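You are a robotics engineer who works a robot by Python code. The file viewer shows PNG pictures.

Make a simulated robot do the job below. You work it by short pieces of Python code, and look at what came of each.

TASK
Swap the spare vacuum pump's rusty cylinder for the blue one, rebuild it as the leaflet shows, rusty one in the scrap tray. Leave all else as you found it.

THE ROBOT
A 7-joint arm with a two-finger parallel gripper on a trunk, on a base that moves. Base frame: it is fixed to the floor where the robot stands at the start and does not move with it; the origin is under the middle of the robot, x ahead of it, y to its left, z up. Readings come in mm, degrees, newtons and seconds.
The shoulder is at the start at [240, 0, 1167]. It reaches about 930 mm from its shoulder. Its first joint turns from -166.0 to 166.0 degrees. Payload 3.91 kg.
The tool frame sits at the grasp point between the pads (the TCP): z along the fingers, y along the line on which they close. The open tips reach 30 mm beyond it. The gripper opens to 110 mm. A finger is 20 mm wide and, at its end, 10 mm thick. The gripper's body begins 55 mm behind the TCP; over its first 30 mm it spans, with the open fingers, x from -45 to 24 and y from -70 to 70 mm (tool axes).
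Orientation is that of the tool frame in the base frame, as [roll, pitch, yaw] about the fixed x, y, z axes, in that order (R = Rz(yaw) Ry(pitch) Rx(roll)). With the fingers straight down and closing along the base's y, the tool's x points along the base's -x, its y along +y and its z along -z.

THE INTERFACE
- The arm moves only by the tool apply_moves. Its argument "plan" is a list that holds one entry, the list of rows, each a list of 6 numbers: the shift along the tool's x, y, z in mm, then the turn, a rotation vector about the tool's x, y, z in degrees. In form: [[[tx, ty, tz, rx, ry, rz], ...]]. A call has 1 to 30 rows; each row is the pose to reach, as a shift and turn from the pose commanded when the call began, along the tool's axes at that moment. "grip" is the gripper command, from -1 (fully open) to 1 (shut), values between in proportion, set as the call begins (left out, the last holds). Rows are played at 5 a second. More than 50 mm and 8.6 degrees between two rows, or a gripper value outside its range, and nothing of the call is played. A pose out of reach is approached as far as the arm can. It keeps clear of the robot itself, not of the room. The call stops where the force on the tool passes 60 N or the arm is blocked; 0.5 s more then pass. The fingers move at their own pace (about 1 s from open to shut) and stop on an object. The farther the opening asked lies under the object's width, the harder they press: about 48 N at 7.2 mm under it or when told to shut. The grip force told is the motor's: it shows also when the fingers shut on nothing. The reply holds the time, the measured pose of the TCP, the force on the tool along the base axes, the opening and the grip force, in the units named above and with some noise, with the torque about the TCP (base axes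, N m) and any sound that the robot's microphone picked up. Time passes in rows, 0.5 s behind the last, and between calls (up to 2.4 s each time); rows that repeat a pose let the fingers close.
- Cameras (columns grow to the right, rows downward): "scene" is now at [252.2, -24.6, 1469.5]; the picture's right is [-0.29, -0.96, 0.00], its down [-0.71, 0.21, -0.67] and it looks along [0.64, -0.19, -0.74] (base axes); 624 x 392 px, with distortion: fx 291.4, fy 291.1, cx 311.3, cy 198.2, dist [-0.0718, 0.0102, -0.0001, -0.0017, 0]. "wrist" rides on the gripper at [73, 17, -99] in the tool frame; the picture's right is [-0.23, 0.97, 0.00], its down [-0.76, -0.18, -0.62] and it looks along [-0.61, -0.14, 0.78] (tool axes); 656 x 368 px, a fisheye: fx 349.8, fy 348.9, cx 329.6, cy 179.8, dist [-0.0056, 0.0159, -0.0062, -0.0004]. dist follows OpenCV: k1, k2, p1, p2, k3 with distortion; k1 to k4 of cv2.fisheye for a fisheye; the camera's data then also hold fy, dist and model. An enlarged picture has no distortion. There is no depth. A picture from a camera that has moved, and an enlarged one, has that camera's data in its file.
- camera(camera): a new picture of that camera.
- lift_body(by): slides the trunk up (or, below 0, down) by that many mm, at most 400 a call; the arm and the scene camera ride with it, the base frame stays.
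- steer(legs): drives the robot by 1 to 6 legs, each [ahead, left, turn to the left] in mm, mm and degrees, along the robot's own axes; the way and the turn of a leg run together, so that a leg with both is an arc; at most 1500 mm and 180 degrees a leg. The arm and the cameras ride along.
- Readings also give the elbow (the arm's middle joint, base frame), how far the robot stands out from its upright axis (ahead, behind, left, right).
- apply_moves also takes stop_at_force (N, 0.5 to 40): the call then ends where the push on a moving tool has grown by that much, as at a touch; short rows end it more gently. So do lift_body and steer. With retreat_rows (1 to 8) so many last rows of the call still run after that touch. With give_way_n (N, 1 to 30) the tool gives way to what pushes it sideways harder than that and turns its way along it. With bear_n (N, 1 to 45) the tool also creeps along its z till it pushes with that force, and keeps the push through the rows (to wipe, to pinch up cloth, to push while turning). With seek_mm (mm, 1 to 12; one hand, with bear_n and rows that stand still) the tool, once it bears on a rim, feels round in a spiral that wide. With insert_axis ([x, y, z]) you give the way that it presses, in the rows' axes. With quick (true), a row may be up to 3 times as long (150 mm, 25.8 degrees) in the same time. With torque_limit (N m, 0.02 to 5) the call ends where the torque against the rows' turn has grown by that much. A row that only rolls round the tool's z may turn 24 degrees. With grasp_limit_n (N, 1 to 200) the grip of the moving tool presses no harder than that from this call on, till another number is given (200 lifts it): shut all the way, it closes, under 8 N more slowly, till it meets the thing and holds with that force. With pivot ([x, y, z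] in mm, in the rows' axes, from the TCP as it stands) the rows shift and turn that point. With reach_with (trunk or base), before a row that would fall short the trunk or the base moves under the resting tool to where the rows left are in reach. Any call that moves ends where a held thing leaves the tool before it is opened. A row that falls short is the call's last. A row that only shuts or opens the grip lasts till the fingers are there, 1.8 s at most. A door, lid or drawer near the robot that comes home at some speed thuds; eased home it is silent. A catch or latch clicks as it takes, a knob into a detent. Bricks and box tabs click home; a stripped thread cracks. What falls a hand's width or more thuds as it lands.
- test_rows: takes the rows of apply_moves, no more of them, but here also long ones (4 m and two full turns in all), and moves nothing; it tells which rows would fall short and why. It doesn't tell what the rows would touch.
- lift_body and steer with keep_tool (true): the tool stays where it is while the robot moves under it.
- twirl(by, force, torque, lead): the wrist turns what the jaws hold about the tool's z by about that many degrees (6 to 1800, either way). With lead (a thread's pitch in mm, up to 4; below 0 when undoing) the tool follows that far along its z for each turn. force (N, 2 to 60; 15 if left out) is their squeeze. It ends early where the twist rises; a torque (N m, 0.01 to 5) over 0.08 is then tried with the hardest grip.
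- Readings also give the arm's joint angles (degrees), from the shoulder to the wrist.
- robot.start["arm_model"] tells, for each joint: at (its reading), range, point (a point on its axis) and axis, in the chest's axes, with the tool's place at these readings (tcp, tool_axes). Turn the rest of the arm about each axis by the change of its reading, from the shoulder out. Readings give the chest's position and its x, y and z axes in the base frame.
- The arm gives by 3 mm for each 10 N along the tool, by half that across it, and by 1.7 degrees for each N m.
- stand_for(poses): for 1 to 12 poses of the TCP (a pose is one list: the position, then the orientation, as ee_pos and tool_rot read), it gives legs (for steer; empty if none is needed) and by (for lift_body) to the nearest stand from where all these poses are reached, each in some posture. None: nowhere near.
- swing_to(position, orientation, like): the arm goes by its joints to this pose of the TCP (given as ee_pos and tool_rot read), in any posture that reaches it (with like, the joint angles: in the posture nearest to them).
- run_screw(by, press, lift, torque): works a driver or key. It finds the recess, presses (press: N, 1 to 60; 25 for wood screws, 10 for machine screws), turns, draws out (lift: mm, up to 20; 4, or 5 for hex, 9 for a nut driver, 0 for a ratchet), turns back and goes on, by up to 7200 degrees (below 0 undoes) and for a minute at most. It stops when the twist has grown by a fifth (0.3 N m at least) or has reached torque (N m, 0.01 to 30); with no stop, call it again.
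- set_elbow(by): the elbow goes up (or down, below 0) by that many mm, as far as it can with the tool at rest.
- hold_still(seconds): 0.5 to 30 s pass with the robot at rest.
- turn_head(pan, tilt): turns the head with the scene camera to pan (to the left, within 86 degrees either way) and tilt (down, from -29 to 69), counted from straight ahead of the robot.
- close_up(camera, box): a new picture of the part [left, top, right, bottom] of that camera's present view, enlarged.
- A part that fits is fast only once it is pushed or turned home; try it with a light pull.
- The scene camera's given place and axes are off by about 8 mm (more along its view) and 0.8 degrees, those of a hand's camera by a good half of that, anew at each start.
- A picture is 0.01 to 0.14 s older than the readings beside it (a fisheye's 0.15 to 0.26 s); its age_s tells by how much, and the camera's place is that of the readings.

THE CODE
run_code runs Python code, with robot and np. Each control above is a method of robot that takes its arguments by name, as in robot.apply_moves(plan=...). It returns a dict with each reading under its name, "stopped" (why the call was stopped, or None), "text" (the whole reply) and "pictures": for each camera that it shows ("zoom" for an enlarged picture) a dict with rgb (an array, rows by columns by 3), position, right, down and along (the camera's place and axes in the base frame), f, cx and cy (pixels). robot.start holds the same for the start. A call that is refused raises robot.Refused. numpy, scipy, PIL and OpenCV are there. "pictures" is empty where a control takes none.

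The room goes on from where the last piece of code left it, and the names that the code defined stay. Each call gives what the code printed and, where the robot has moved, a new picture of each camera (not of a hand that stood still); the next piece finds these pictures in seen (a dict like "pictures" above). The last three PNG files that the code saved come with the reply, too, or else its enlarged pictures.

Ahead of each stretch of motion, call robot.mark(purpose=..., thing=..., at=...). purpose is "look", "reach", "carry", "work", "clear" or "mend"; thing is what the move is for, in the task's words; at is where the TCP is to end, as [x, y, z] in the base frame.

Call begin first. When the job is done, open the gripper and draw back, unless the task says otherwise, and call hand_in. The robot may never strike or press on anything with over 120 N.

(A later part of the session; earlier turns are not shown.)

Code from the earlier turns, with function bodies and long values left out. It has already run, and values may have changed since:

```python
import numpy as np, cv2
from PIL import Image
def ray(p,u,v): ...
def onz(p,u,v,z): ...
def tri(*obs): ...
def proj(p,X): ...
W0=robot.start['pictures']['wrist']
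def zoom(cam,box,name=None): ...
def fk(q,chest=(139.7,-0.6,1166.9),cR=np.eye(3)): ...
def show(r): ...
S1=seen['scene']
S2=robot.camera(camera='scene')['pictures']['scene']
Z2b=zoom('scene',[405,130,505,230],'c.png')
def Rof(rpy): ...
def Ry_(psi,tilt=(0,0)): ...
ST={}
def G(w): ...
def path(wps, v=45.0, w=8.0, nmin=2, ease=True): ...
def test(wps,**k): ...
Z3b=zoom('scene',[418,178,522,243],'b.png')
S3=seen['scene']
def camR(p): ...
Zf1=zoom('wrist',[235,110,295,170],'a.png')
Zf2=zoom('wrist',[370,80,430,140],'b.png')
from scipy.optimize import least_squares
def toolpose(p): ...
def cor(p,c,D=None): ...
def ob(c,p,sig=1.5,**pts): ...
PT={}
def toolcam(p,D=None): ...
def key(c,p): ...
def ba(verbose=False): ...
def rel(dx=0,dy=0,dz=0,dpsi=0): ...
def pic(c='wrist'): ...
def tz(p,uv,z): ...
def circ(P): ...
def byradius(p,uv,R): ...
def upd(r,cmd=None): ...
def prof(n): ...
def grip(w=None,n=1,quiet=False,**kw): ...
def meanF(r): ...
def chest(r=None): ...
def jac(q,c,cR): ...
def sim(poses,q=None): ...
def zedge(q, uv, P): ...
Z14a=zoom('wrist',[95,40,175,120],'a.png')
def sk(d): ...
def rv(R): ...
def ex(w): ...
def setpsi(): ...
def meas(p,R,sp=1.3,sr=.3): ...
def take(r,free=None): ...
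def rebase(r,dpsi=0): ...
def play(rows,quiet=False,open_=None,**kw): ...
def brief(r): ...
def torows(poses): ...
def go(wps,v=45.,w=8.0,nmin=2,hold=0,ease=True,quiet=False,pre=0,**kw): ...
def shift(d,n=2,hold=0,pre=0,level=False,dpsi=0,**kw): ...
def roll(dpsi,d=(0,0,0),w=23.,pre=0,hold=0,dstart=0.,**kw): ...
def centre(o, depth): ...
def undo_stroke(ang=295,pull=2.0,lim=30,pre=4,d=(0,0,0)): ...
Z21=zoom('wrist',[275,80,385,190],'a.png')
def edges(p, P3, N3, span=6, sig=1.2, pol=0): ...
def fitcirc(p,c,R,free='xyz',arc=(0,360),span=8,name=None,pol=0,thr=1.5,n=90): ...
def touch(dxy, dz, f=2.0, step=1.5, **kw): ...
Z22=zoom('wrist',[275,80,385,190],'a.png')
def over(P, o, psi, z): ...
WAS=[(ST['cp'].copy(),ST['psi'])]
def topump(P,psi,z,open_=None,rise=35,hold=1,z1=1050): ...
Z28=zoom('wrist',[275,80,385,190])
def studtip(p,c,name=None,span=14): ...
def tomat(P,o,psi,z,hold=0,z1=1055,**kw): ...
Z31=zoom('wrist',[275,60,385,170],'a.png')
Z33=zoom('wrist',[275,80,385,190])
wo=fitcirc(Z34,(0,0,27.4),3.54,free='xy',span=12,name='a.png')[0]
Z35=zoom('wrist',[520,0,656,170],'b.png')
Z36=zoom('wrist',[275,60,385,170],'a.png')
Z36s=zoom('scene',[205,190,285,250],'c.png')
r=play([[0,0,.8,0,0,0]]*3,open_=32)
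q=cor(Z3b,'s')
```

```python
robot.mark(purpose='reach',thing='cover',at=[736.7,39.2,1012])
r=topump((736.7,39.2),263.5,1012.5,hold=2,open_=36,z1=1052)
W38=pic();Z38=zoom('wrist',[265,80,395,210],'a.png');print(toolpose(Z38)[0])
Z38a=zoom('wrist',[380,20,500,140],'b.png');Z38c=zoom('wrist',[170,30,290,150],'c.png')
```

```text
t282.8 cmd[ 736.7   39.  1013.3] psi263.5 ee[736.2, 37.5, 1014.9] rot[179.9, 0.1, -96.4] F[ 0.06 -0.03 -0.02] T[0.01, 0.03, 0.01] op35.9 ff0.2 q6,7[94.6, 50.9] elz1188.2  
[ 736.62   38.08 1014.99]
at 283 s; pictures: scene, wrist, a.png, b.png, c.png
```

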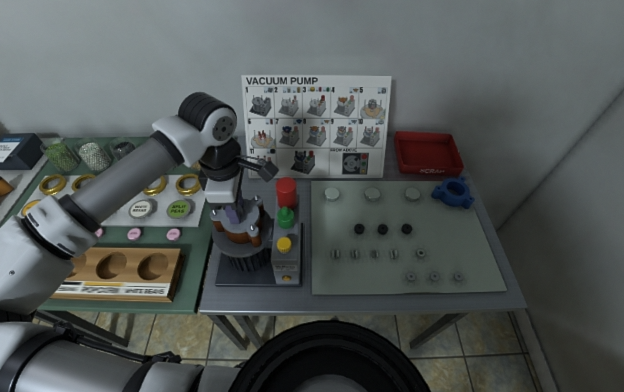

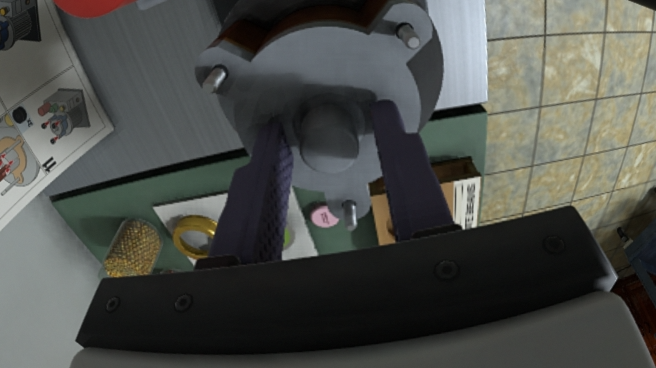

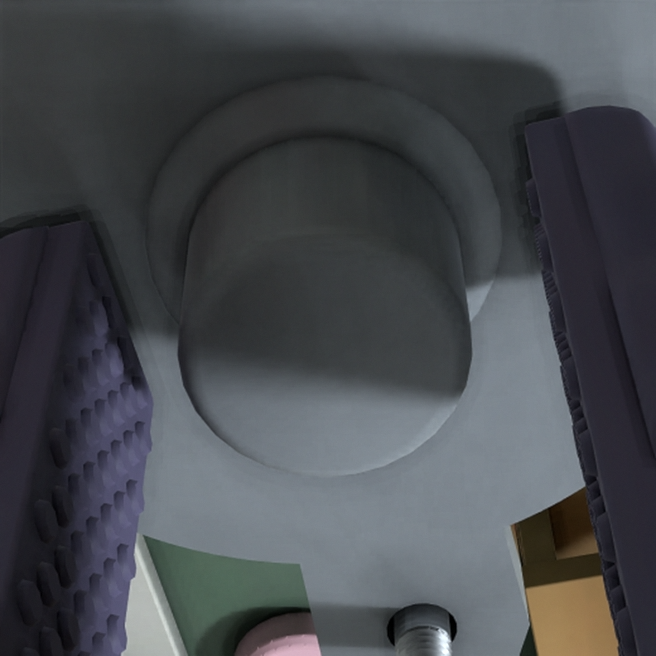

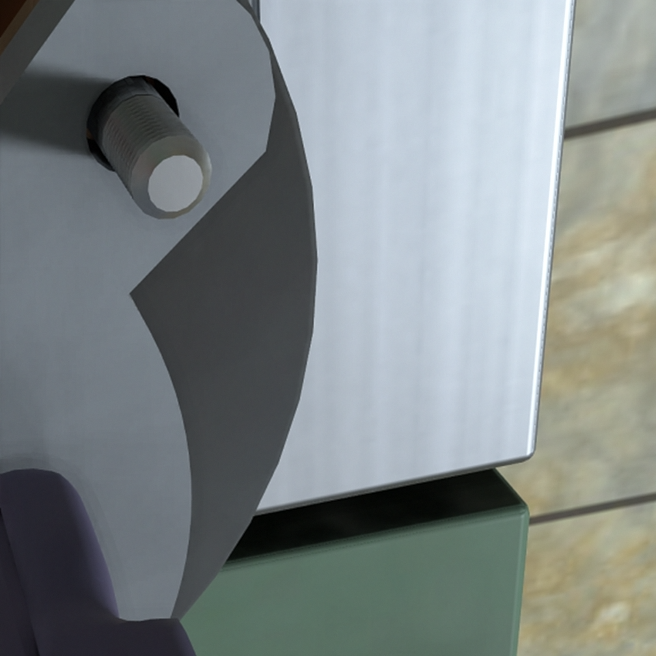

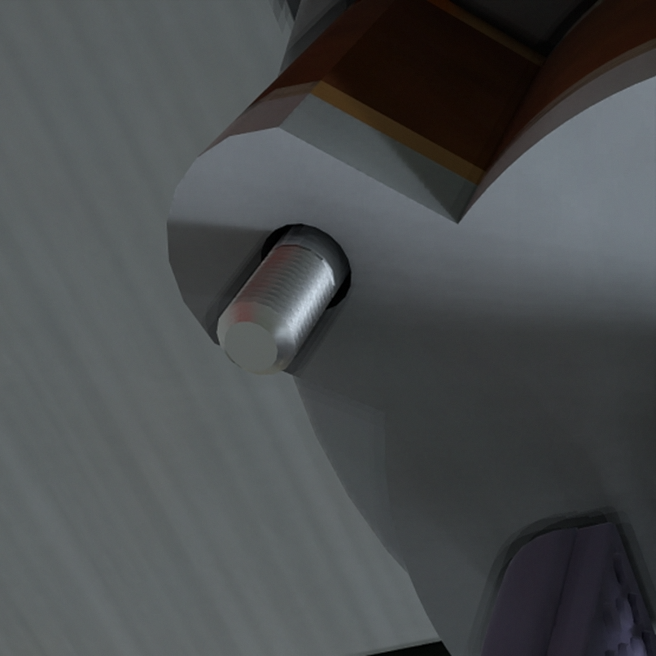

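```python
def zoomat(P,hw=42,name=None):
    u,v=proj(toolcam(W0),P)[0];u=np.clip(u,hw,656-hw);v=np.clip(v,hw,368-hw)
    return zoom('wrist',[round(u-hw),round(v-hw),round(u+hw),round(v+hw)],name)
def w2t(P): return ST['cR'].T@(np.array(P)-ST['cp'])
def t2w(P): return ST['cp']+ST['cR']@np.array(P[:3])
def sheet(ims,name,cols=3,size=330):
    ims=[cv2.resize(i,(size,int(size*i.shape[0]/i.shape[1])),interpolation=cv2.INTER_AREA) for i in ims];h=max(i.shape[0] for i in ims)
    ims=[np.pad(i,((0,h-i.shape[0]),(0,0),(0,0))) for i in ims]
    while len(ims)%cols: ims.append(ims[0]*0)
    Image.fromarray(np.vstack([np.hstack(ims[i:i+cols]) for i in range(0,len(ims),cols)])).save(name)
def draw(p,cs,gain=1.):
    im=np.clip(p['rgb'].astype(float)*gain,0,255).astype(np.uint8).copy();a=np.linspace(0,2*np.pi,48,endpoint=False);q=toolcam(p)
    for x in cs:
        for u in proj(q,np.array(x[:3])+x[3]*np.c_[np.cos(a),np.sin(a),0*a]): cv2.circle(im,tuple(int(round(k)) for k in u),2,(255,0,0),-1)
    return im
Z38b=zoomat(w2t([742.7,87,986]),name='b.png')
for z in (19,20.5,22):
    a=tz(Z38a,[(175,183)],z)[0];c=tz(Z38c,[(251,346)],z)[0];print(z,a,c,np.linalg.norm(a-c))
print(fitcirc(Z38,(0,0,37),16,free='xyr',arc=(-90,90),span=14,thr=.5))
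print(fitcirc(Z38,(0,0,21),12,free='xyr',arc=(100,260),span=14,thr=.5))
print(fitcirc(Z38,(0,0,33),12,free='xyr',arc=(-70,70),span=14,thr=.5,name='a.png'))
```

```text
19 [35.55 37.73 19.  ] [ 35.98 -38.21  19.  ] 75.94178974732745
20.5 [35.05 38.01 20.5 ] [ 35.49 -38.91  20.5 ] 76.9178225285287
22 [34.56 38.28 22.  ] [ 35.   -39.61  22.  ] 77.89385530972993
(array([-1.2 , -0.75, 37.  , 16.11]), 0.044, 90)
(array([-2.48,  0.73, 21.  , 10.64]), 0.096, 50)
(array([-0.85, -0.57, 33.  , 12.16]), 0.03, 77)
at 283 s; pictures: b.png, a.png
```

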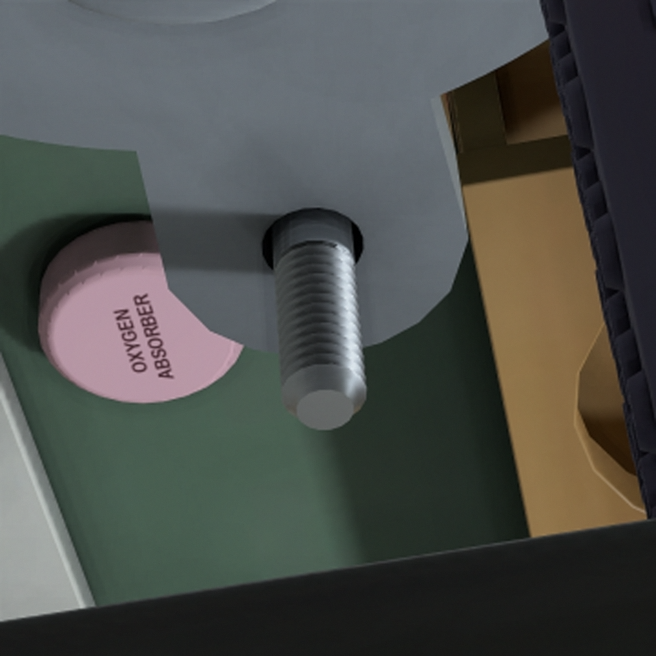

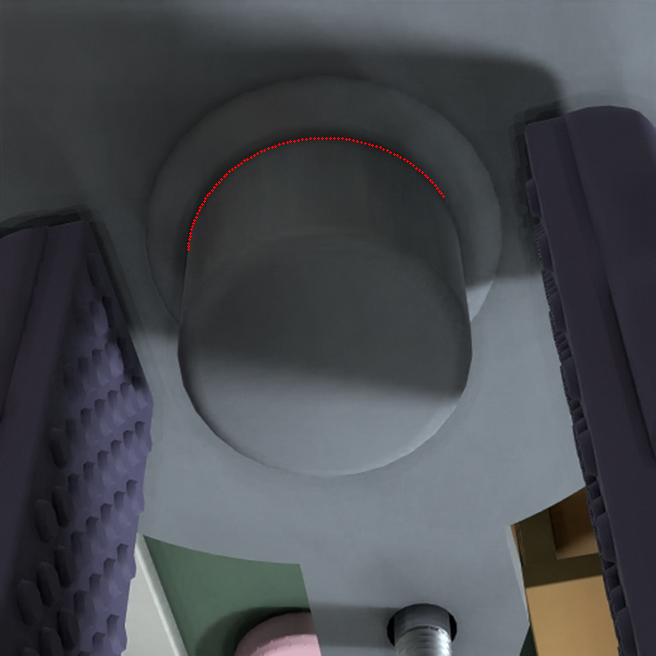

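```python
ob('w',Z38a,sig=2,sA=(175,183));ob('w',Z38c,sig=2,sC=(251,346));ob('w',Z38b,sig=2,sB=(325,410))
ob('w',Z14a,sig=3,sA=(216,407));ob('w',Z21,sig=2,sA=(308,400));ob('w',Z22,sig=2,sA=(351,435));ob('w',Z28,sig=2,sB=(337,435));ob('w',Z33,sig=2,sC=(327,442))
ob('s',Z36s,sA=(358,228),sB=(109,127),sC=(385,39))
S38=np.array([tz(Z38a,[(175,183)],19.5)[0],tz(Z38b,[(325,410)],19.5)[0],tz(Z38c,[(251,346)],19.5)[0]]);print(S38,[np.linalg.norm(S38[i]-S38[i-1]) for i in range(3)])
robot.mark(purpose='carry',thing='cover',at=[895,-200,862])
r=play([[-.4,-.3,0,0,0,0]]*6,grip=1.0,grasp_limit_n=40)
COV0=(ST['cp'].copy(),ST['cR'].copy());Zc=[zoomat(P+[0,0,8]) for P in S38]
f=meanF(r)
r=shift((f[0]*.1,f[1]*.1,32),n=8,stop_at_force=14,hold=2)
Zd=[zoomat(P+[0,0,16]) for P in S38];sheet([z['rgb'] for z in Zc+Zd],'a.png');Z39s=zoom('scene',[205,190,285,250],'b.png')
```

```text
[[ 35.38  37.83  19.5 ]
 [-49.02  -0.94  19.5 ]
 [ 35.82 -38.44  19.5 ]] [np.float64(76.26713400772786), np.float64(92.8770077220955), np.float64(92.75748571738824)]
t284.8 cmd[ 737.    39.4 1013.3] psi263.5 ee[737.2, 38.5, 1014.4] rot[180.0, 0.2, -96.4] F[0.21 0.02 2.41] T[-0.02, 0.13, 0.0] op22.6 ff37.1 q6,7[94.6, 51.0] elz1188.2  
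t287.1 cmd[ 737.    39.3 1045.2] psi263.5 ee[736.8, 39.2, 1046.1] rot[179.9, 0.2, -96.4] F[-0.06  0.17 -1.94] T[0.01, -0.01, -0.02] op22.6 ff37.6 q6,7[96.6, 51.3] elz1204.2
at 287 s; pictures: scene, wrist, a.png, b.png
```

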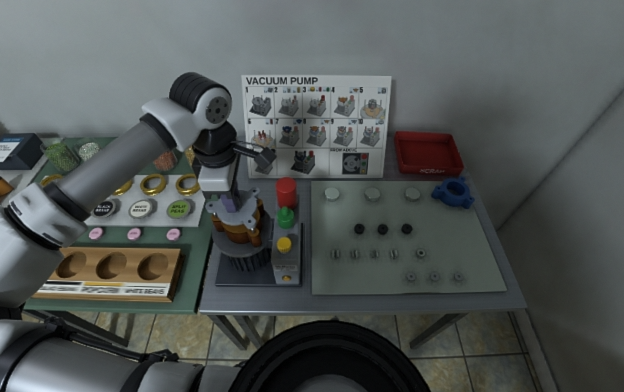

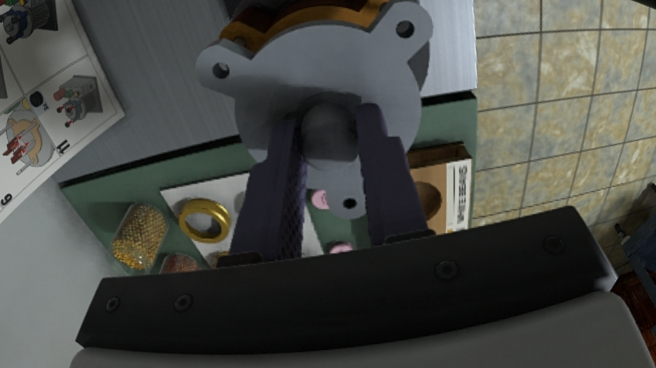

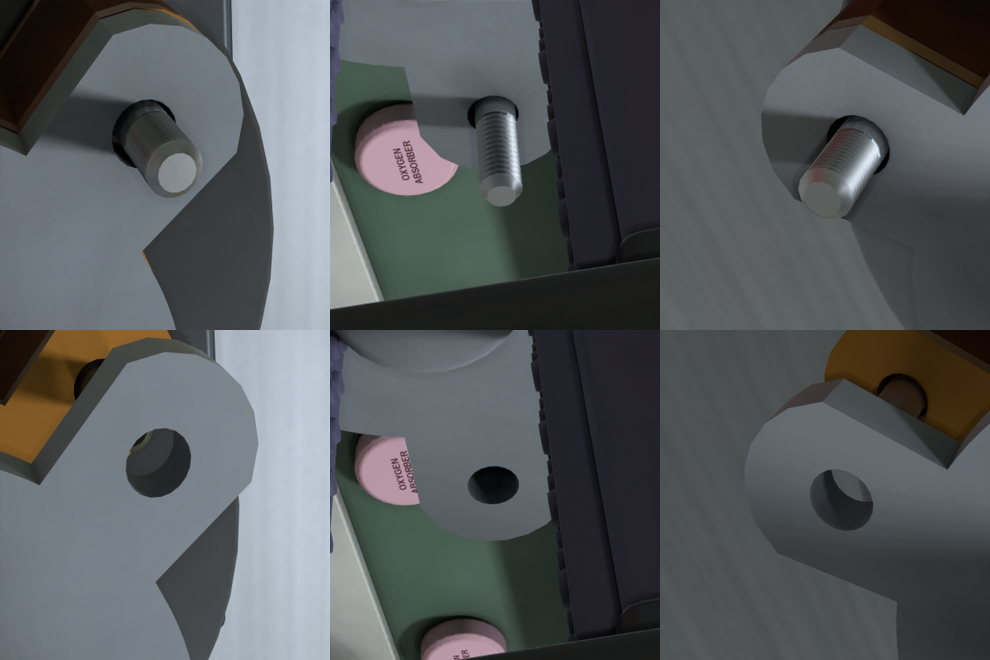

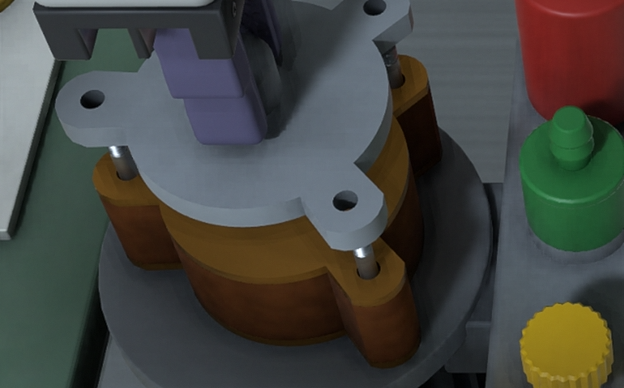

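```python
def holes(Zs_,guess,R=3.75,span=16,free='xyr',arcs=None):
    out=[]
    for i,(z,g) in enumerate(zip(Zs_,guess)):
        x,e,n=fitcirc(z,g,R,free=free,span=span,arc=arcs[i] if arcs else (0,356));out.append(x)
    return np.array(out)
Hc=holes(Zd,S38+[0,0,16]);print(Hc,[np.linalg.norm((Hc[i]-Hc[i-1])[:2]) for i in range(3)])
sheet([draw(z,[h]) for z,h in zip(Zd,Hc)],'b.png')
ST['load']=2
r=go([rel(0,-5,25),(800,-110,1078,272),(880,-195,985,285),(895,-199.6,915,290),(895,-199.6,875,290)],hold=1)
print(r['elbow'])
Z40s=zoom('scene',[300,165,390,225],'a.png');Z40p=zoom('scene',[205,190,285,250],'c.png')
```

```text
[[ 36.08  38.08  35.5    3.74]
 [-47.5   -0.46  35.5    3.74]
 [ 36.63 -37.67  35.5    3.75]] [np.float64(75.75440598771259), np.float64(92.04549920156823), np.float64(91.9901838457425)]
t290.1 cmd[ 895.2 -199.5  875.1] psi290.0 ee[896.6, -198.9, 876.0] rot[179.8, -0.1, -69.9] F[-0.2  0.4 -1.9] T[0.01, 0.02, -0.02] op22.6 ff37.8 q6,7[79.3, 11.8] elz1147.8  
[679.3, 84.0, 1147.8]
at 290 s; pictures: scene, wrist, b.png, a.png, c.png
```

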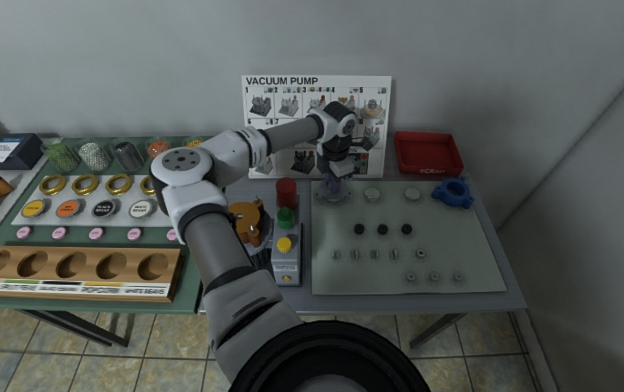

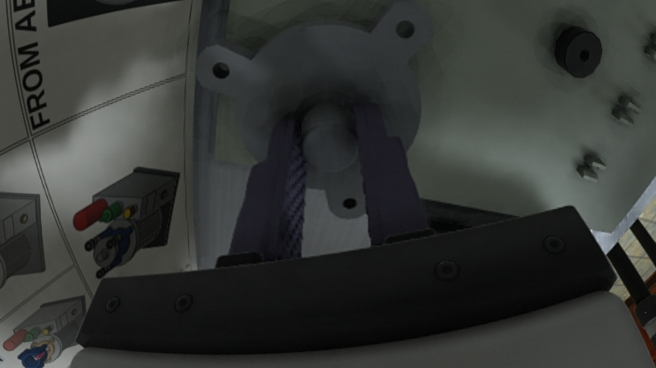

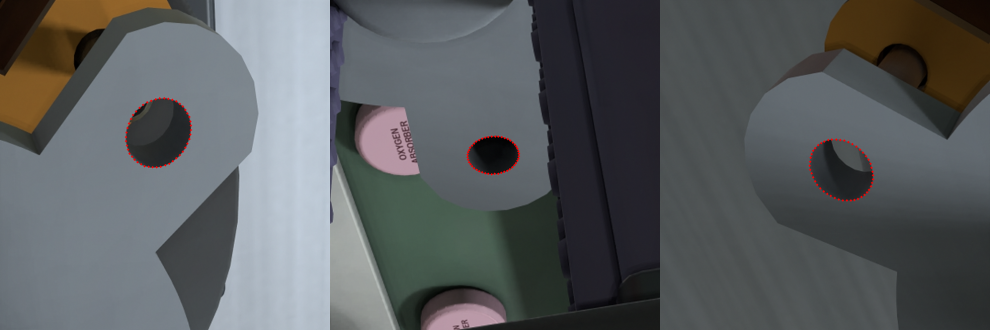

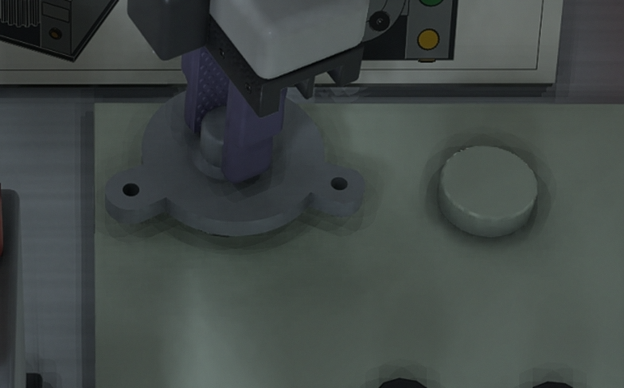

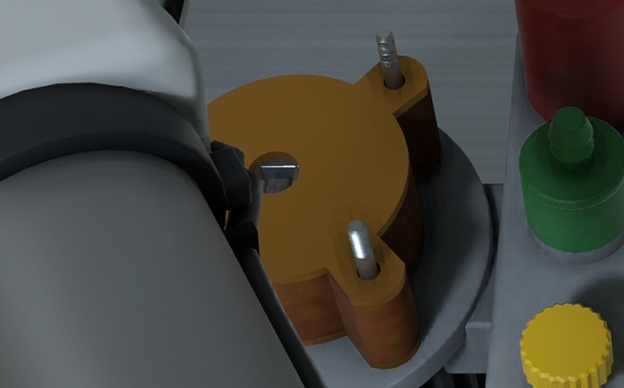

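```python
r=touch((0,0),20,f=5,step=2.5)
print(toolpose(pic())[0]);ST['load']=0
if r['stopped']:
    robot.mark(purpose='clear',thing='cover',at=[895,-200,900])
    r=play([[0,0,.5,0,0,0]]*3,open_=40)
    COV=(ST['cp'].copy(),ST['psi'])
    Ze=[zoomat(P+[0,0,16]) for P in S38];He=holes(Ze,Hc[:,:3]+[0,0,0]);print(He);sheet([draw(z,[h],1.5) for z,h in zip(Ze,He)],'b.png')
Z41s=zoom('scene',[300,165,390,225],'a.png')
```

```text
t291.7 cmd[ 895.2 -199.5  868.9] psi290.0 ee[895.4, -199.4, 869.0] rot[179.8, -0.1, -69.9] F[ 0.5  0.5 -1.4] T[0.0, -0.02, 0.02] op22.6 ff37.2 q6,7[79.5, 11.8] elz1141.9 | STOP: stopped in row 6: the force on the tool changed by as much as was asked; the commanded pos 
[ 895.35 -199.14  868.45]
t292.9 cmd[ 895.3 -199.5  868.9] psi290.0 ee[895.2, -199.8, 870.3] rot[179.8, -0.1, -69.9] F[-0.16 -0.14 -0.1 ] T[0.04, 0.04, -0.01] op39.8 ff0.1 q6,7[79.5, 11.8] elz1143.6  
[[ 36.75  37.63  35.5    3.67]
 [-45.7   -0.23  35.5    3.7 ]
 [ 37.22 -36.74  35.5    3.69]]
at 293 s; pictures: scene, wrist, b.png, a.png
```

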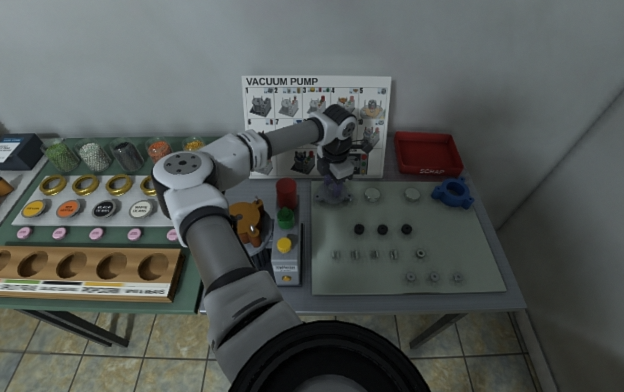

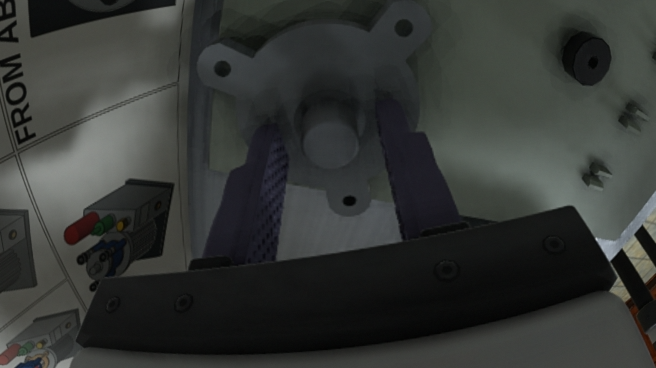

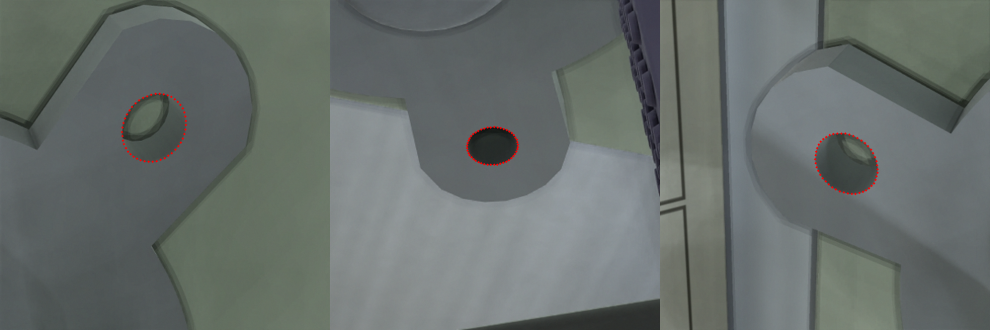

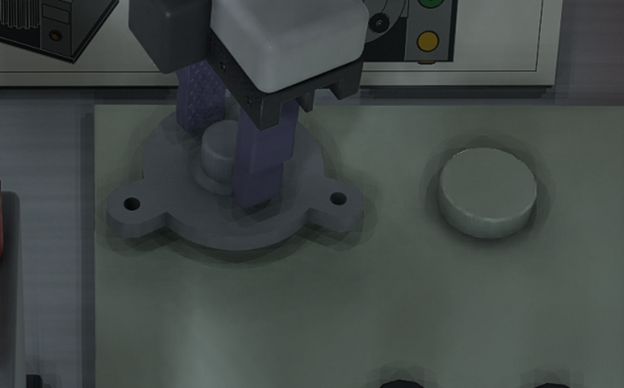

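```python
P=np.vstack([tz(Z38a,[(131,293),(165,355),(186,430),(191,510),(183,590)],36),tz(Z38c,[(458,222),(510,160),(570,112),(640,81),(300,395),(345,490),(405,565)],36),tz(Z38b,[(5,134),(70,146),(136,151),(440,94),(500,68),(545,42)],36)])
c0,R0_,e=circ(P);print('disc',c0,R0_,e,'rel. to studs mean',c0-S38.mean(0)[:2])
def along(p,uv0,z0,uv):
    P0=tz(p,[uv0],z0)[0];zs=np.arange(z0-5,z0+60,.02);U=proj(toolcam(p),np.c_[np.tile(P0[:2],(len(zs),1)),zs]);d=np.linalg.norm(U-uv,axis=1);return round(zs[d.argmin()]-z0,2),round(d.min(),1)
print([along(Z38c,(458,222),36,uv) for uv in [(477,184),(484,172),(541,63)]],[along(Z38c,(279,127),36,uv) for uv in [(311,93),(321,82)]])
print([along(Z21,(347,143),35.2,uv) for uv in [(345,86),(343,63)]],[along(Z21,(143,194),35.2,uv) for uv in [(155,134),(158,114)]])
print([along(Z33,(360,177),31.3,uv) for uv in [(359,114),(358,95)]])
ba()
Image.fromarray(cv2.resize(Z38c['rgb'][20:240,250:560],None,fx=3,fy=3,interpolation=cv2.INTER_CUBIC)*2).save('a.png')
```

```text
disc [ 3.38 -1.89] 42.006050725737836 1.6620338527068743 rel. to studs mean [-4.02 -1.37]
[(np.float64(9.64), np.float64(1.2)), (np.float64(13.02), np.float64(0.7)), (np.float64(49.8), np.float64(1.9))] [(np.float64(9.92), np.float64(0.6)), (np.float64(13.34), np.float64(0.6))]
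[(np.float64(9.6), np.float64(0.6)), (np.float64(13.78), np.float64(2.1))] [(np.float64(9.94), np.float64(3.2)), (np.float64(13.46), np.float64(3.2))]
[(np.float64(10.16), np.float64(1.2)), (np.float64(13.46), np.float64(0.8))]
cost 29.687589544895356 s [ -7.21  -5.3  -15.04   0.35  -0.04  -0.73] [2.58 2.39 1.76 0.21 0.21 0.13] w [-0.69 -1.62  0.6  -0.08  0.15  0.03] [0.29 0.4  0.67 0.13 0.08 0.1 ]
A [694.45   7.76 996.96] [0.4  0.41 0.89]
B [742.45  86.97 996.76] [0.72 0.48 1.06]
C [770.07  -0.98 997.74] [0.48 0.35 0.76]
K [736.58  39.2  995.65] [0.88 0.58 1.26]
b1 [ 895.7  -199.46  818.51] [1.12 1.08 1.81]
b2 [ 880.86 -319.66  817.79] [1.35 1.75 2.23]
b3 [ 866.6  -437.58  817.64] [1.52 2.13 2.29]
p1 [ 614.32 -347.02  813.78] [0.68 0.55 1.08]
p2 [ 606.87 -406.21  813.82] [0.67 0.52 1.05]
p3 [ 599.65 -465.56  813.95] [0.83 0.71 1.11]
ring [ 674.21 -394.82  816.33] [0.7  0.59 1.05]
sA [694.75   7.95 993.88] [0.34 0.39 0.68]
sB [742.76  86.76 995.37] [0.41 0.57 0.83]
sC [770.63  -1.25 994.16] [0.52 0.43 0.89]
at 293 s; pictures: a.png
```

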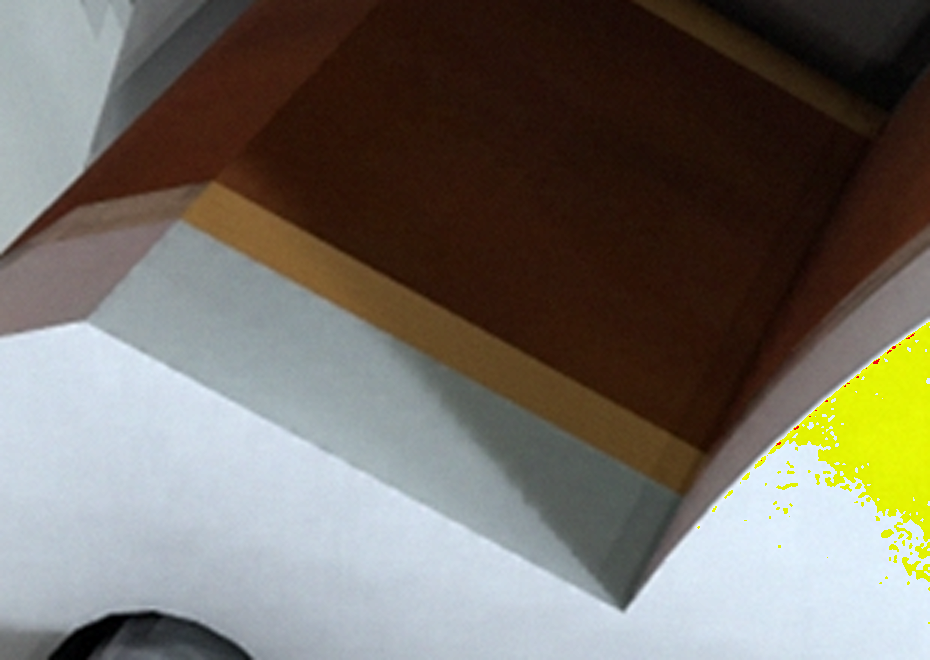

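```python
P=np.vstack([tz(Z38a,[(131,293),(165,355),(186,430),(191,510),(183,590)],36),tz(Z38c,[(458,222),(510,160),(570,112),(640,81)],36),tz(Z38b,[(5,134),(70,146),(136,151),(440,94),(500,68),(545,42)],36)])
c0,R0_,e=circ(P);print('disc',c0,R0_,e)
S38=np.array([tz(Z38a,[(175,183)],19.5)[0],tz(Z38b,[(325,410)],19.5)[0],tz(Z38c,[(251,346)],19.5)[0]])
def rigid(A,B): # 2D fit B ~ R A + t
    A=np.array(A)[:,:2];B=np.array(B)[:,:2];a=A-A.mean(0);b=B-B.mean(0);th=np.arctan2((a[:,0]*b[:,1]-a[:,1]*b[:,0]).sum(),(a*b).sum())
    R=np.array([[np.cos(th),-np.sin(th)],[np.sin(th),np.cos(th)]]);t=B.mean(0)-R@A.mean(0);return np.degrees(th),R,t,np.abs(A@R.T+t-B).max()
STUD=np.array([PT[k] for k in ('sA','sB','sC')])
F_=np.array([1,-1])
th,R,t,e=rigid(S38[:,:2]*F_,STUD);DC=R@(c0*F_)+t;print('yaw of hand then',th+360,'tcp',t,'disc centre',DC,e)
PAT=S38[:,:2]-c0;print(PAT,np.linalg.norm(PAT,axis=1))
robot.mark(purpose='reach',thing='top gasket',at=[DC[0],DC[1],997])
r=go([rel(0,0,40)],ease=False,quiet=True)
r=go([(870,-185,1000,282),(800,-110,1062,272),(DC[0]+4,DC[1]-22,1058,264),(DC[0],DC[1],1035,263.5),(DC[0],DC[1],1001,263.5)],hold=2,open_=96)
print(toolpose(pic())[0])
```

```text
disc [ 2.95 -0.54] 41.262249451817006 0.12925585363984288
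yaw of hand then 263.4603251998318 tcp [736.43  38.53] disc centre [736.63  35.53] 0.36095927986157506
[[ 32.42  38.36]
 [-51.97  -0.31]
 [ 32.8  -37.81]] [50.22 51.97 50.05]
t297.2 cmd[ 736.8   35.5 1000.8] psi263.5 ee[738.4, 34.2, 1001.1] rot[179.9, 0.1, -96.5] F[ 0.28 -0.18 -0.09] T[-0.01, 0.01, 0.01] op96.2 ff0.2 q6,7[92.4, 50.6] elz1191.3  
[737.41  35.4  999.3 ]
at 297 s; pictures: scene, wrist
```

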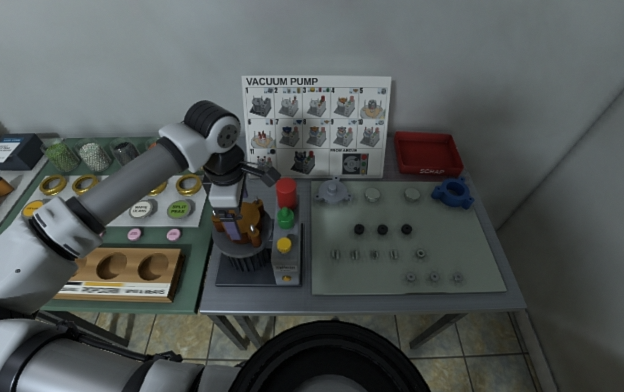

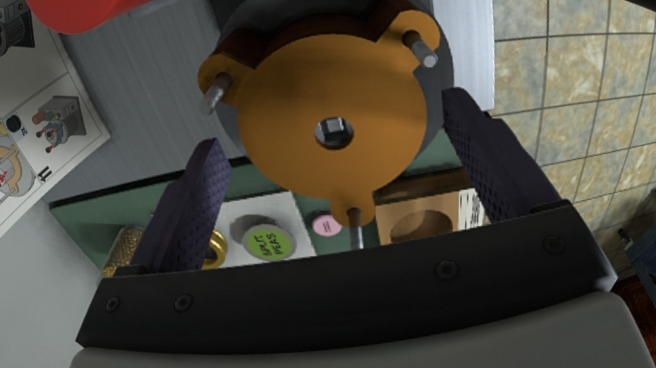

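```python
def studs(z0,xy=None,name=None,span=22):
    g=np.c_[PAT,np.full(3,z0)] if xy is None else np.c_[xy,np.full(3,z0)]
    Zs_=[zoomat(P,32) for P in g];X=np.array([fitcirc(z,P,2.0,free='xy',span=span,arc=(0,356))[0] for z,P in zip(Zs_,g)])
    if name: sheet([draw(z,[h],1.3) for z,h in zip(Zs_,X)],name)
    return X,Zs_
def patfit(X,pat=None):
    # X: points found at an assumed depth; slide along the rays to the depth where they match the pattern
    pat=PAT if pat is None else pat;o=toolcam(W0)['position'];X=np.array(X)[:,:3]
    def at(z): return o+(X-o)*((z-o[2])/(X[:,2]-o[2]))[:,None]
    def f(z):
        Q=at(z[0]);th,R,t,e=rigid(pat,Q);return (pat@R.T+t-Q[:,:2]).ravel()
    z=least_squares(f,[X[0,2]]).x[0];th,R,t,e=rigid(pat,at(z));return np.r_[t,z],th,e
g=np.array([w2t(P) for P in STUD]);print(g)
X,Zs_=studs(g[:,2].mean(),g[:,:2],'b.png');print(X,patfit(X))
Z42=zoom('wrist',[205,10,465,230]);print(fitcirc(Z42,(0,0,32.5),41.26,span=8,name='a.png',arc=(0,358),n=180))
ZfL=zoomat((9.5,-49,30),30);ZfR=zoomat((9.5,49,30),30);sheet([ZfL['rgb'],ZfR['rgb']],'c.png',cols=2,size=656)
```

```text
[[ 32.09  38.63   6.95]
 [-51.65  -0.14   5.46]
 [ 32.64 -37.8    6.67]]
[[ 32.57  39.8    6.36   2.  ]
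 [-51.88  -0.48   6.36   2.  ]
 [ 32.91 -36.78   6.36   2.  ]] (array([0.3 , 0.76, 6.09]), np.float64(0.5782076630511671), np.float64(0.46033742358164886))
(array([ 0.1 ,  1.03, 32.92, 41.26]), 0.053, 144)
at 297 s; pictures: b.png, a.png, c.png
```

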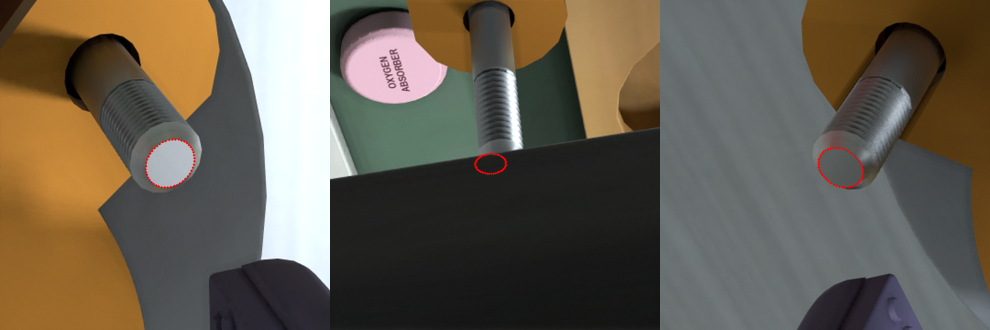

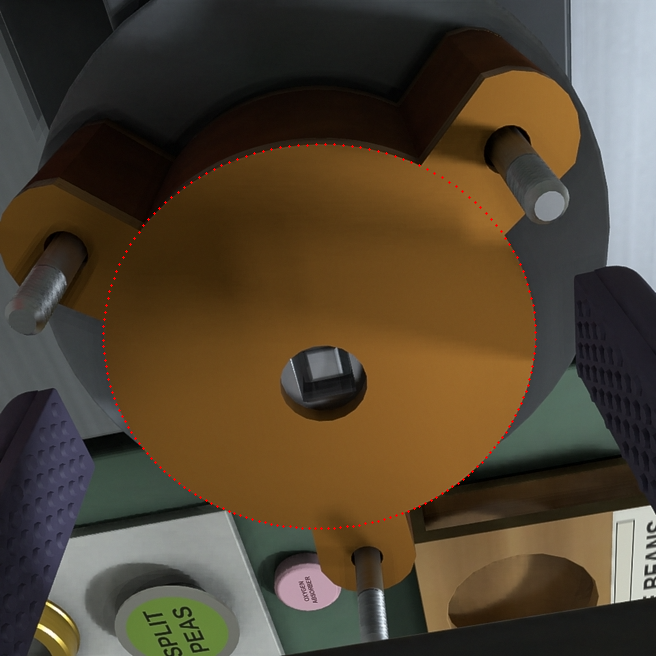

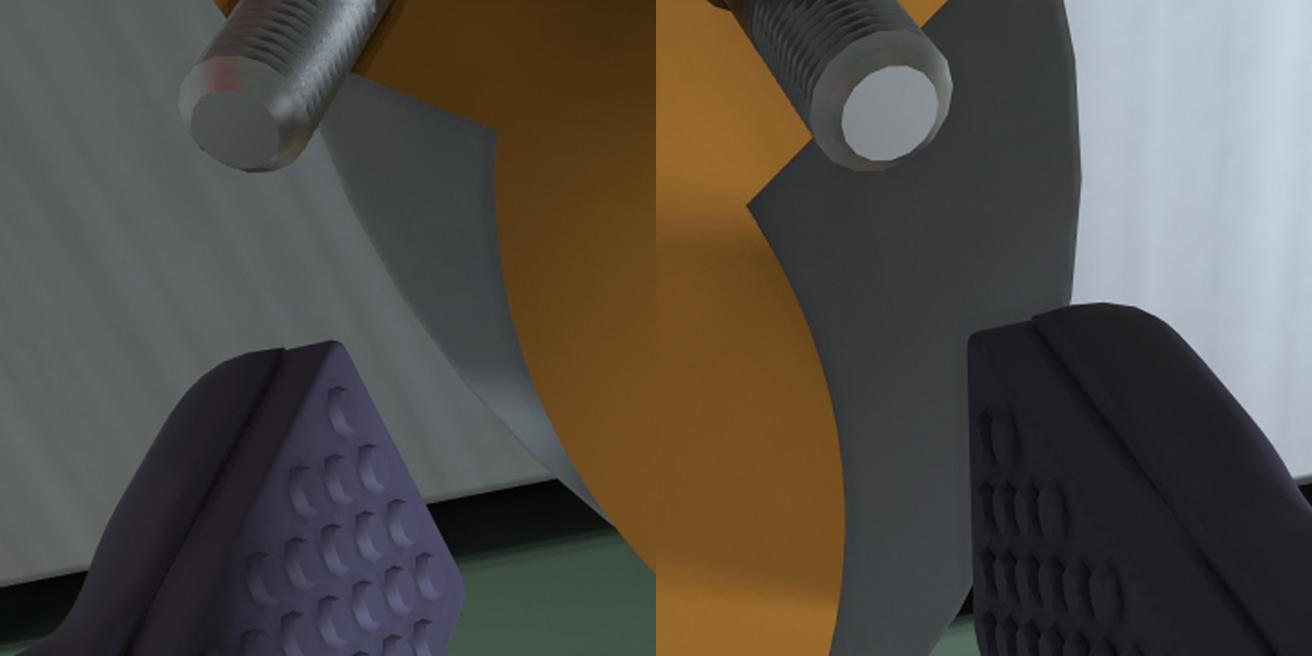

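```python
for z in (29,30,31,32):
    out=[]
    for op,(pl,ul),(pr,ur) in [(96.1,(ZfL,(341,340)),(ZfR,(311,335))),(47.7,(Zf1,(353,225)),(Zf2,(205,267))),(29.9,(Z21,(84,250)),(Z21,(519,153)))]:
        a=tz(pl,[ul],z)[0];b=tz(pr,[ur],z)[0];out.append((op,round(b[1]-a[1]-op,2),np.round((a+b)[:2]/2,2).tolist(),round(b[0]-a[0],2)))
    print(z,out)
print(tz(ZfL,[(466,592)],30),tz(Zf1,[(456,484)],30))
A_,C_=X[0],X[2];o=toolcam(W0)['position'];s=76.27/np.linalg.norm((A_-C_)[:2]);print('stud depth',o[2]+(A_[2]-o[2])*s)
```

```text
29 [(96.1, np.float64(0.92), [10.09, 0.04], np.float64(0.64)), (47.7, np.float64(1.28), [10.19, 0.06], np.float64(0.35)), (29.9, np.float64(1.33), [10.14, 0.14], np.float64(0.42))]
30 [(96.1, np.float64(1.69), [9.58, -0.1], np.float64(0.65)), (47.7, np.float64(1.67), [9.68, -0.07], np.float64(0.35)), (29.9, np.float64(1.57), [9.64, 0.01], np.float64(0.42))]
31 [(96.1, np.float64(2.45), [9.08, -0.23], np.float64(0.65)), (47.7, np.float64(2.05), [9.18, -0.2], np.float64(0.36)), (29.9, np.float64(1.82), [9.13, -0.12], np.float64(0.42))]
32 [(96.1, np.float64(3.22), [8.57, -0.36], np.float64(0.66)), (47.7, np.float64(2.44), [8.67, -0.33], np.float64(0.36)), (29.9, np.float64(2.07), [8.63, -0.25], np.float64(0.43))]
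[[-10.36 -49.24  30.  ]] [[ -9.8  -24.62  30.  ]]
stud depth 5.945994901382946
at 297 s; pictures: none, as the robot has not moved
```

```python
def disc(z0,c=(0,0),name=None,R=41.26,span=8):
    Z=zoom('wrist',[195,0,475,240]);return fitcirc(Z,(c[0],c[1],z0),R,span=span,name=name,arc=(0,358),n=180)
def studAC(z0,xy=None,name=None):
    xy=PAT if xy is None else xy
    g=np.c_[xy,np.full(3,z0)][[0,2]];Zs_=[zoomat(P,32) for P in g];X=np.array([fitcirc(z,P,2.0,free='xy',span=22,arc=(0,356))[0] for z,P in zip(Zs_,g)])
    if name: sheet([draw(z,[h],1.3) for z,h in zip(Zs_,X)],name,cols=2)
    return patfit(X,PAT[[0,2]])
r=play([[.1,.6,2.7,0,0,0],[.1,.7,5.3,0,0,0],[.1,.7,5.3,0,0,0],[.1,.7,5.3,0,0,0]],open_=89)
print(disc(27.4,name='a.png'),studAC(.7,name='b.png'))
```

```text
t298.1 cmd[736.2  35.3 995.5] psi263.5 ee[736.9, 34.0, 995.9] rot[179.9, 0.1, -96.5] F[ 0.35 -0.27 -0.13] T[0.0, 0.01, 0.01] op89.5 ff0.1 q6,7[92.0, 50.3] elz1187.1  
(array([-1.17,  0.16, 28.  , 41.26]), 0.05, 142) (array([-0.93,  0.51,  0.94]), np.float64(-0.03954269047667192), np.float64(7.815970093361102e-14))
at 298 s; pictures: scene, wrist, a.png, b.png
```

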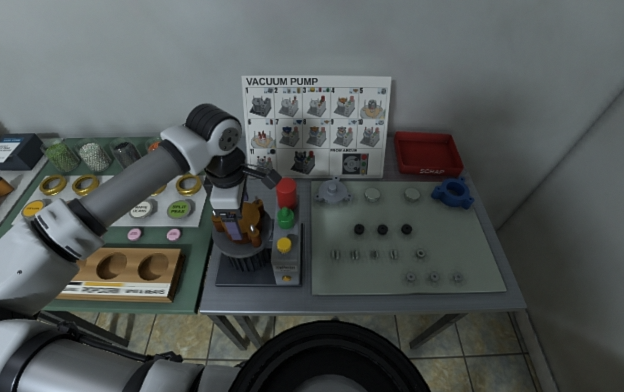

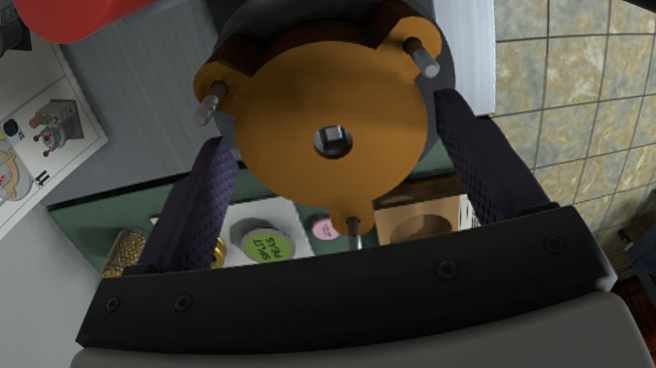

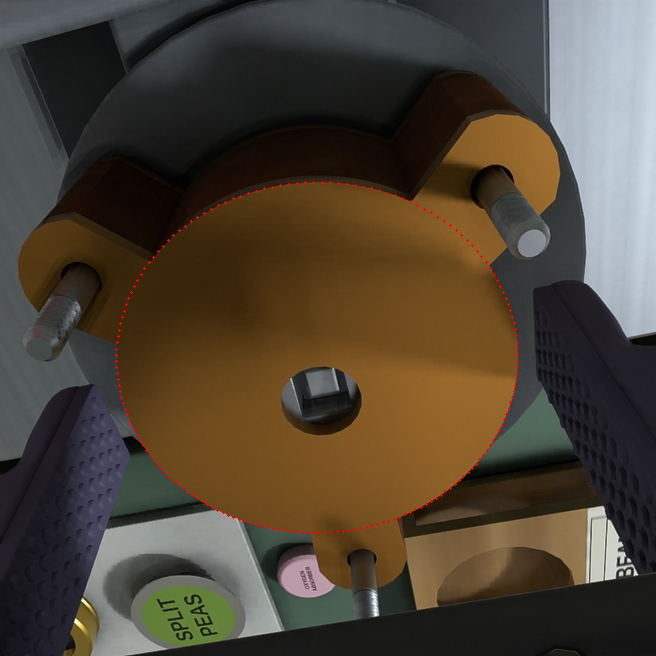

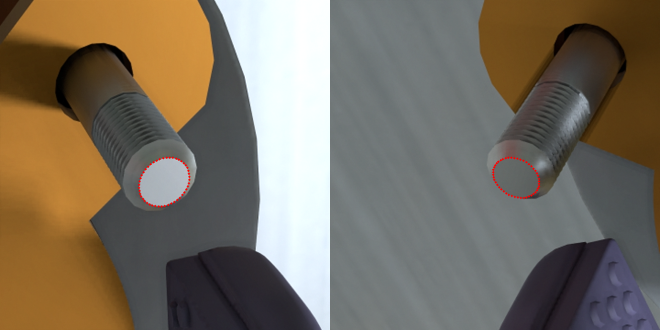

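```python
robot.mark(purpose='carry',thing='top gasket',at=[881,-320,852])
r=play([[0,0,.4,0,0,0]]*7,grip=1.0,grasp_limit_n=12)
print(disc(27.6,c=(-1,0),name='a.png'),studAC(.7))
```

```text
t300.7 cmd[736.2  35.2 995. ] psi263.5 ee[736.0, 35.2, 995.7] rot[-180.0, 0.1, -96.5] F[-0.32 -0.1  -0.09] T[-0.01, 0.0, -0.02] op78.7 ff13.9 q6,7[92.0, 50.3] elz1186.6  
(array([-1.24, -0.23, 27.62, 41.26]), 0.046, 136) (array([-0.15, -0.4 ,  0.78]), np.float64(1.09642118939182), np.float64(2.842170943040401e-14))
at 301 s; pictures: scene, wrist, a.png
```

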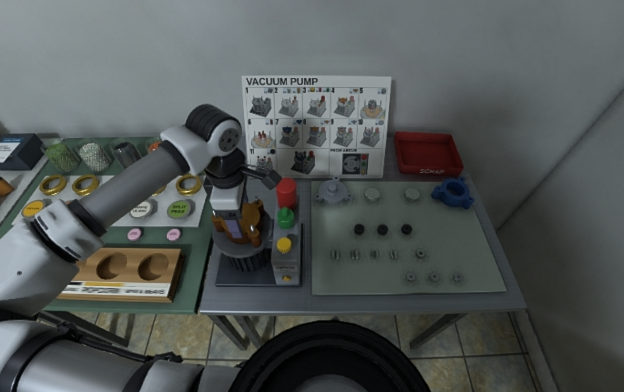

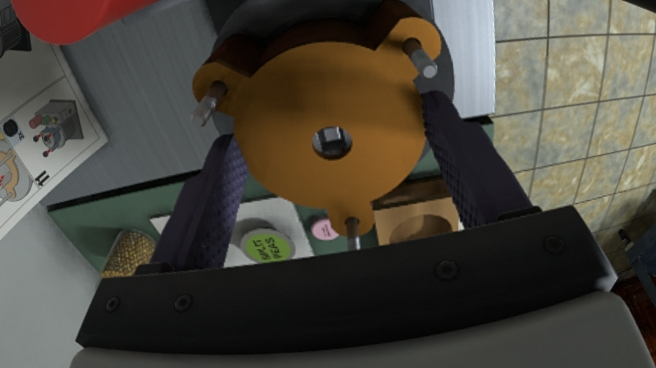

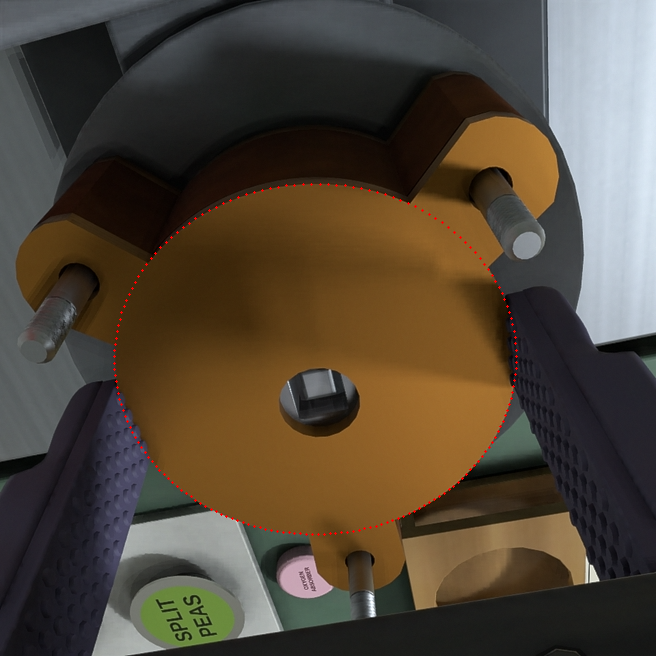

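```python
r=shift((0,0,10),n=4,stop_at_force=6,hold=2)
print(disc(27.6,c=(-1,0),name='a.png'));Z43s=zoom('scene',[205,190,285,250],'b.png')
```

```text
t302.1 cmd[ 736.2   35.3 1004.8] psi263.5 ee[735.8, 35.2, 1003.8] rot[-180.0, 0.0, -96.4] F[-0.28 -0.95 -1.55] T[-0.05, 0.0, 0.03] op78.7 ff13.7 q6,7[92.5, 50.4] elz1189.0  
(array([-2.61, -0.08, 26.8 , 41.26]), 0.277, 79)
at 302 s; pictures: scene, wrist, a.png, b.png
```

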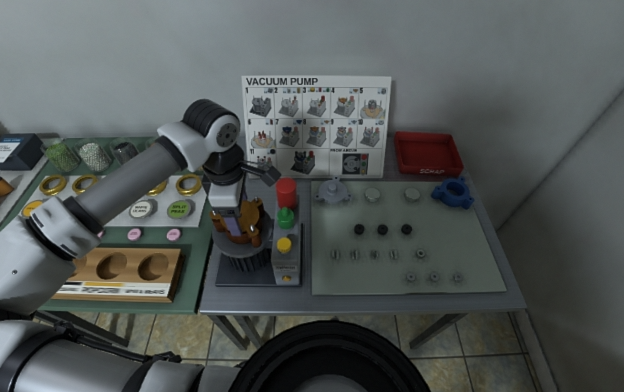

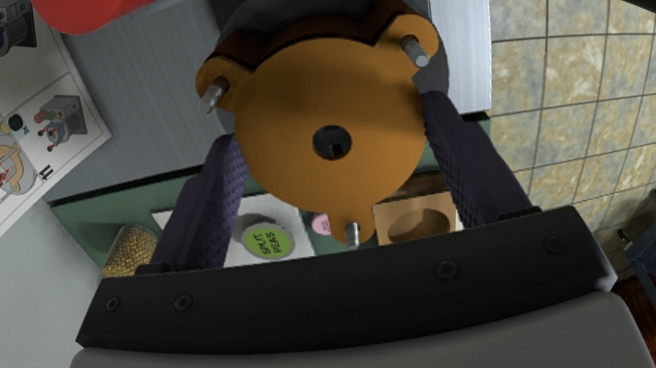

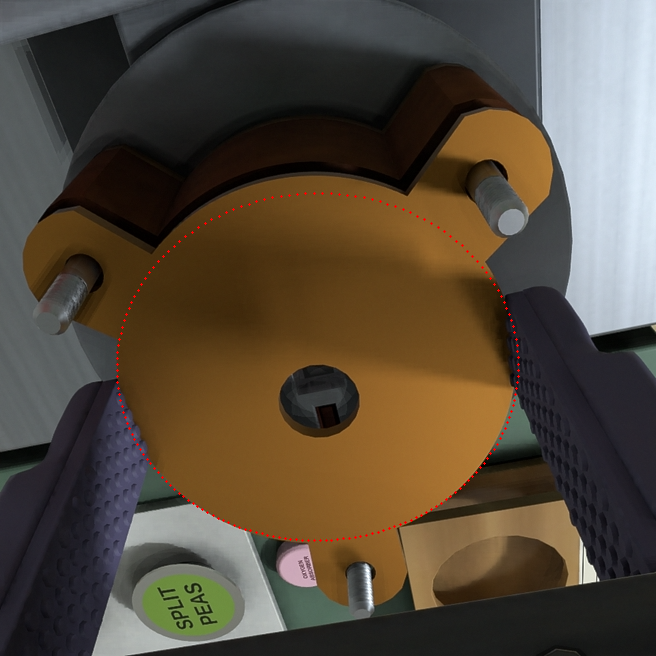

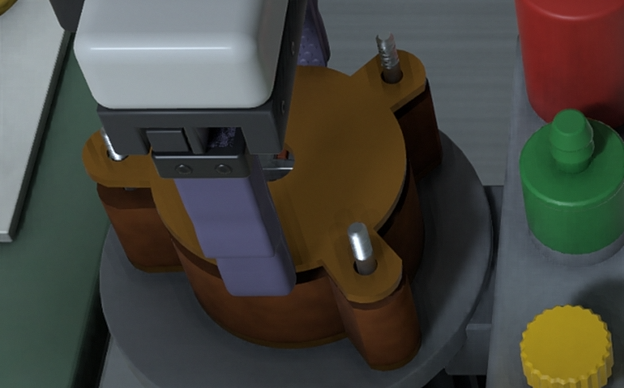

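```python
r=play([[.5,0,0,0,0,0],[.5,0,-3,0,0,0],[.5,0,-6,0,0,0],[.5,0,-9,0,0,0],[.5,0,-12,0,0,0],[.5,0,-12,0,0,0],[.5,0,-12,0,0,0]],stop_at_force=5)
Z44=zoom('wrist',[195,0,475,260],'a.png');Z44s=zoom('scene',[205,190,285,250],'b.png')
```

```text
t303.5 cmd[ 736.1   34.8 1009.9] psi263.5 ee[734.7, 34.9, 1010.0] rot[-179.8, 0.1, -96.5] F[ 2.7 -0.4 -1. ] T[-0.03, -0.08, 0.09] op78.7 ff13.5 q6,7[92.8, 50.3] elz1190.7 | STOP: stopped in row 5: the force on the tool changed by as much as was asked; the commanded pos
at 304 s; pictures: scene, wrist, a.png, b.png
```

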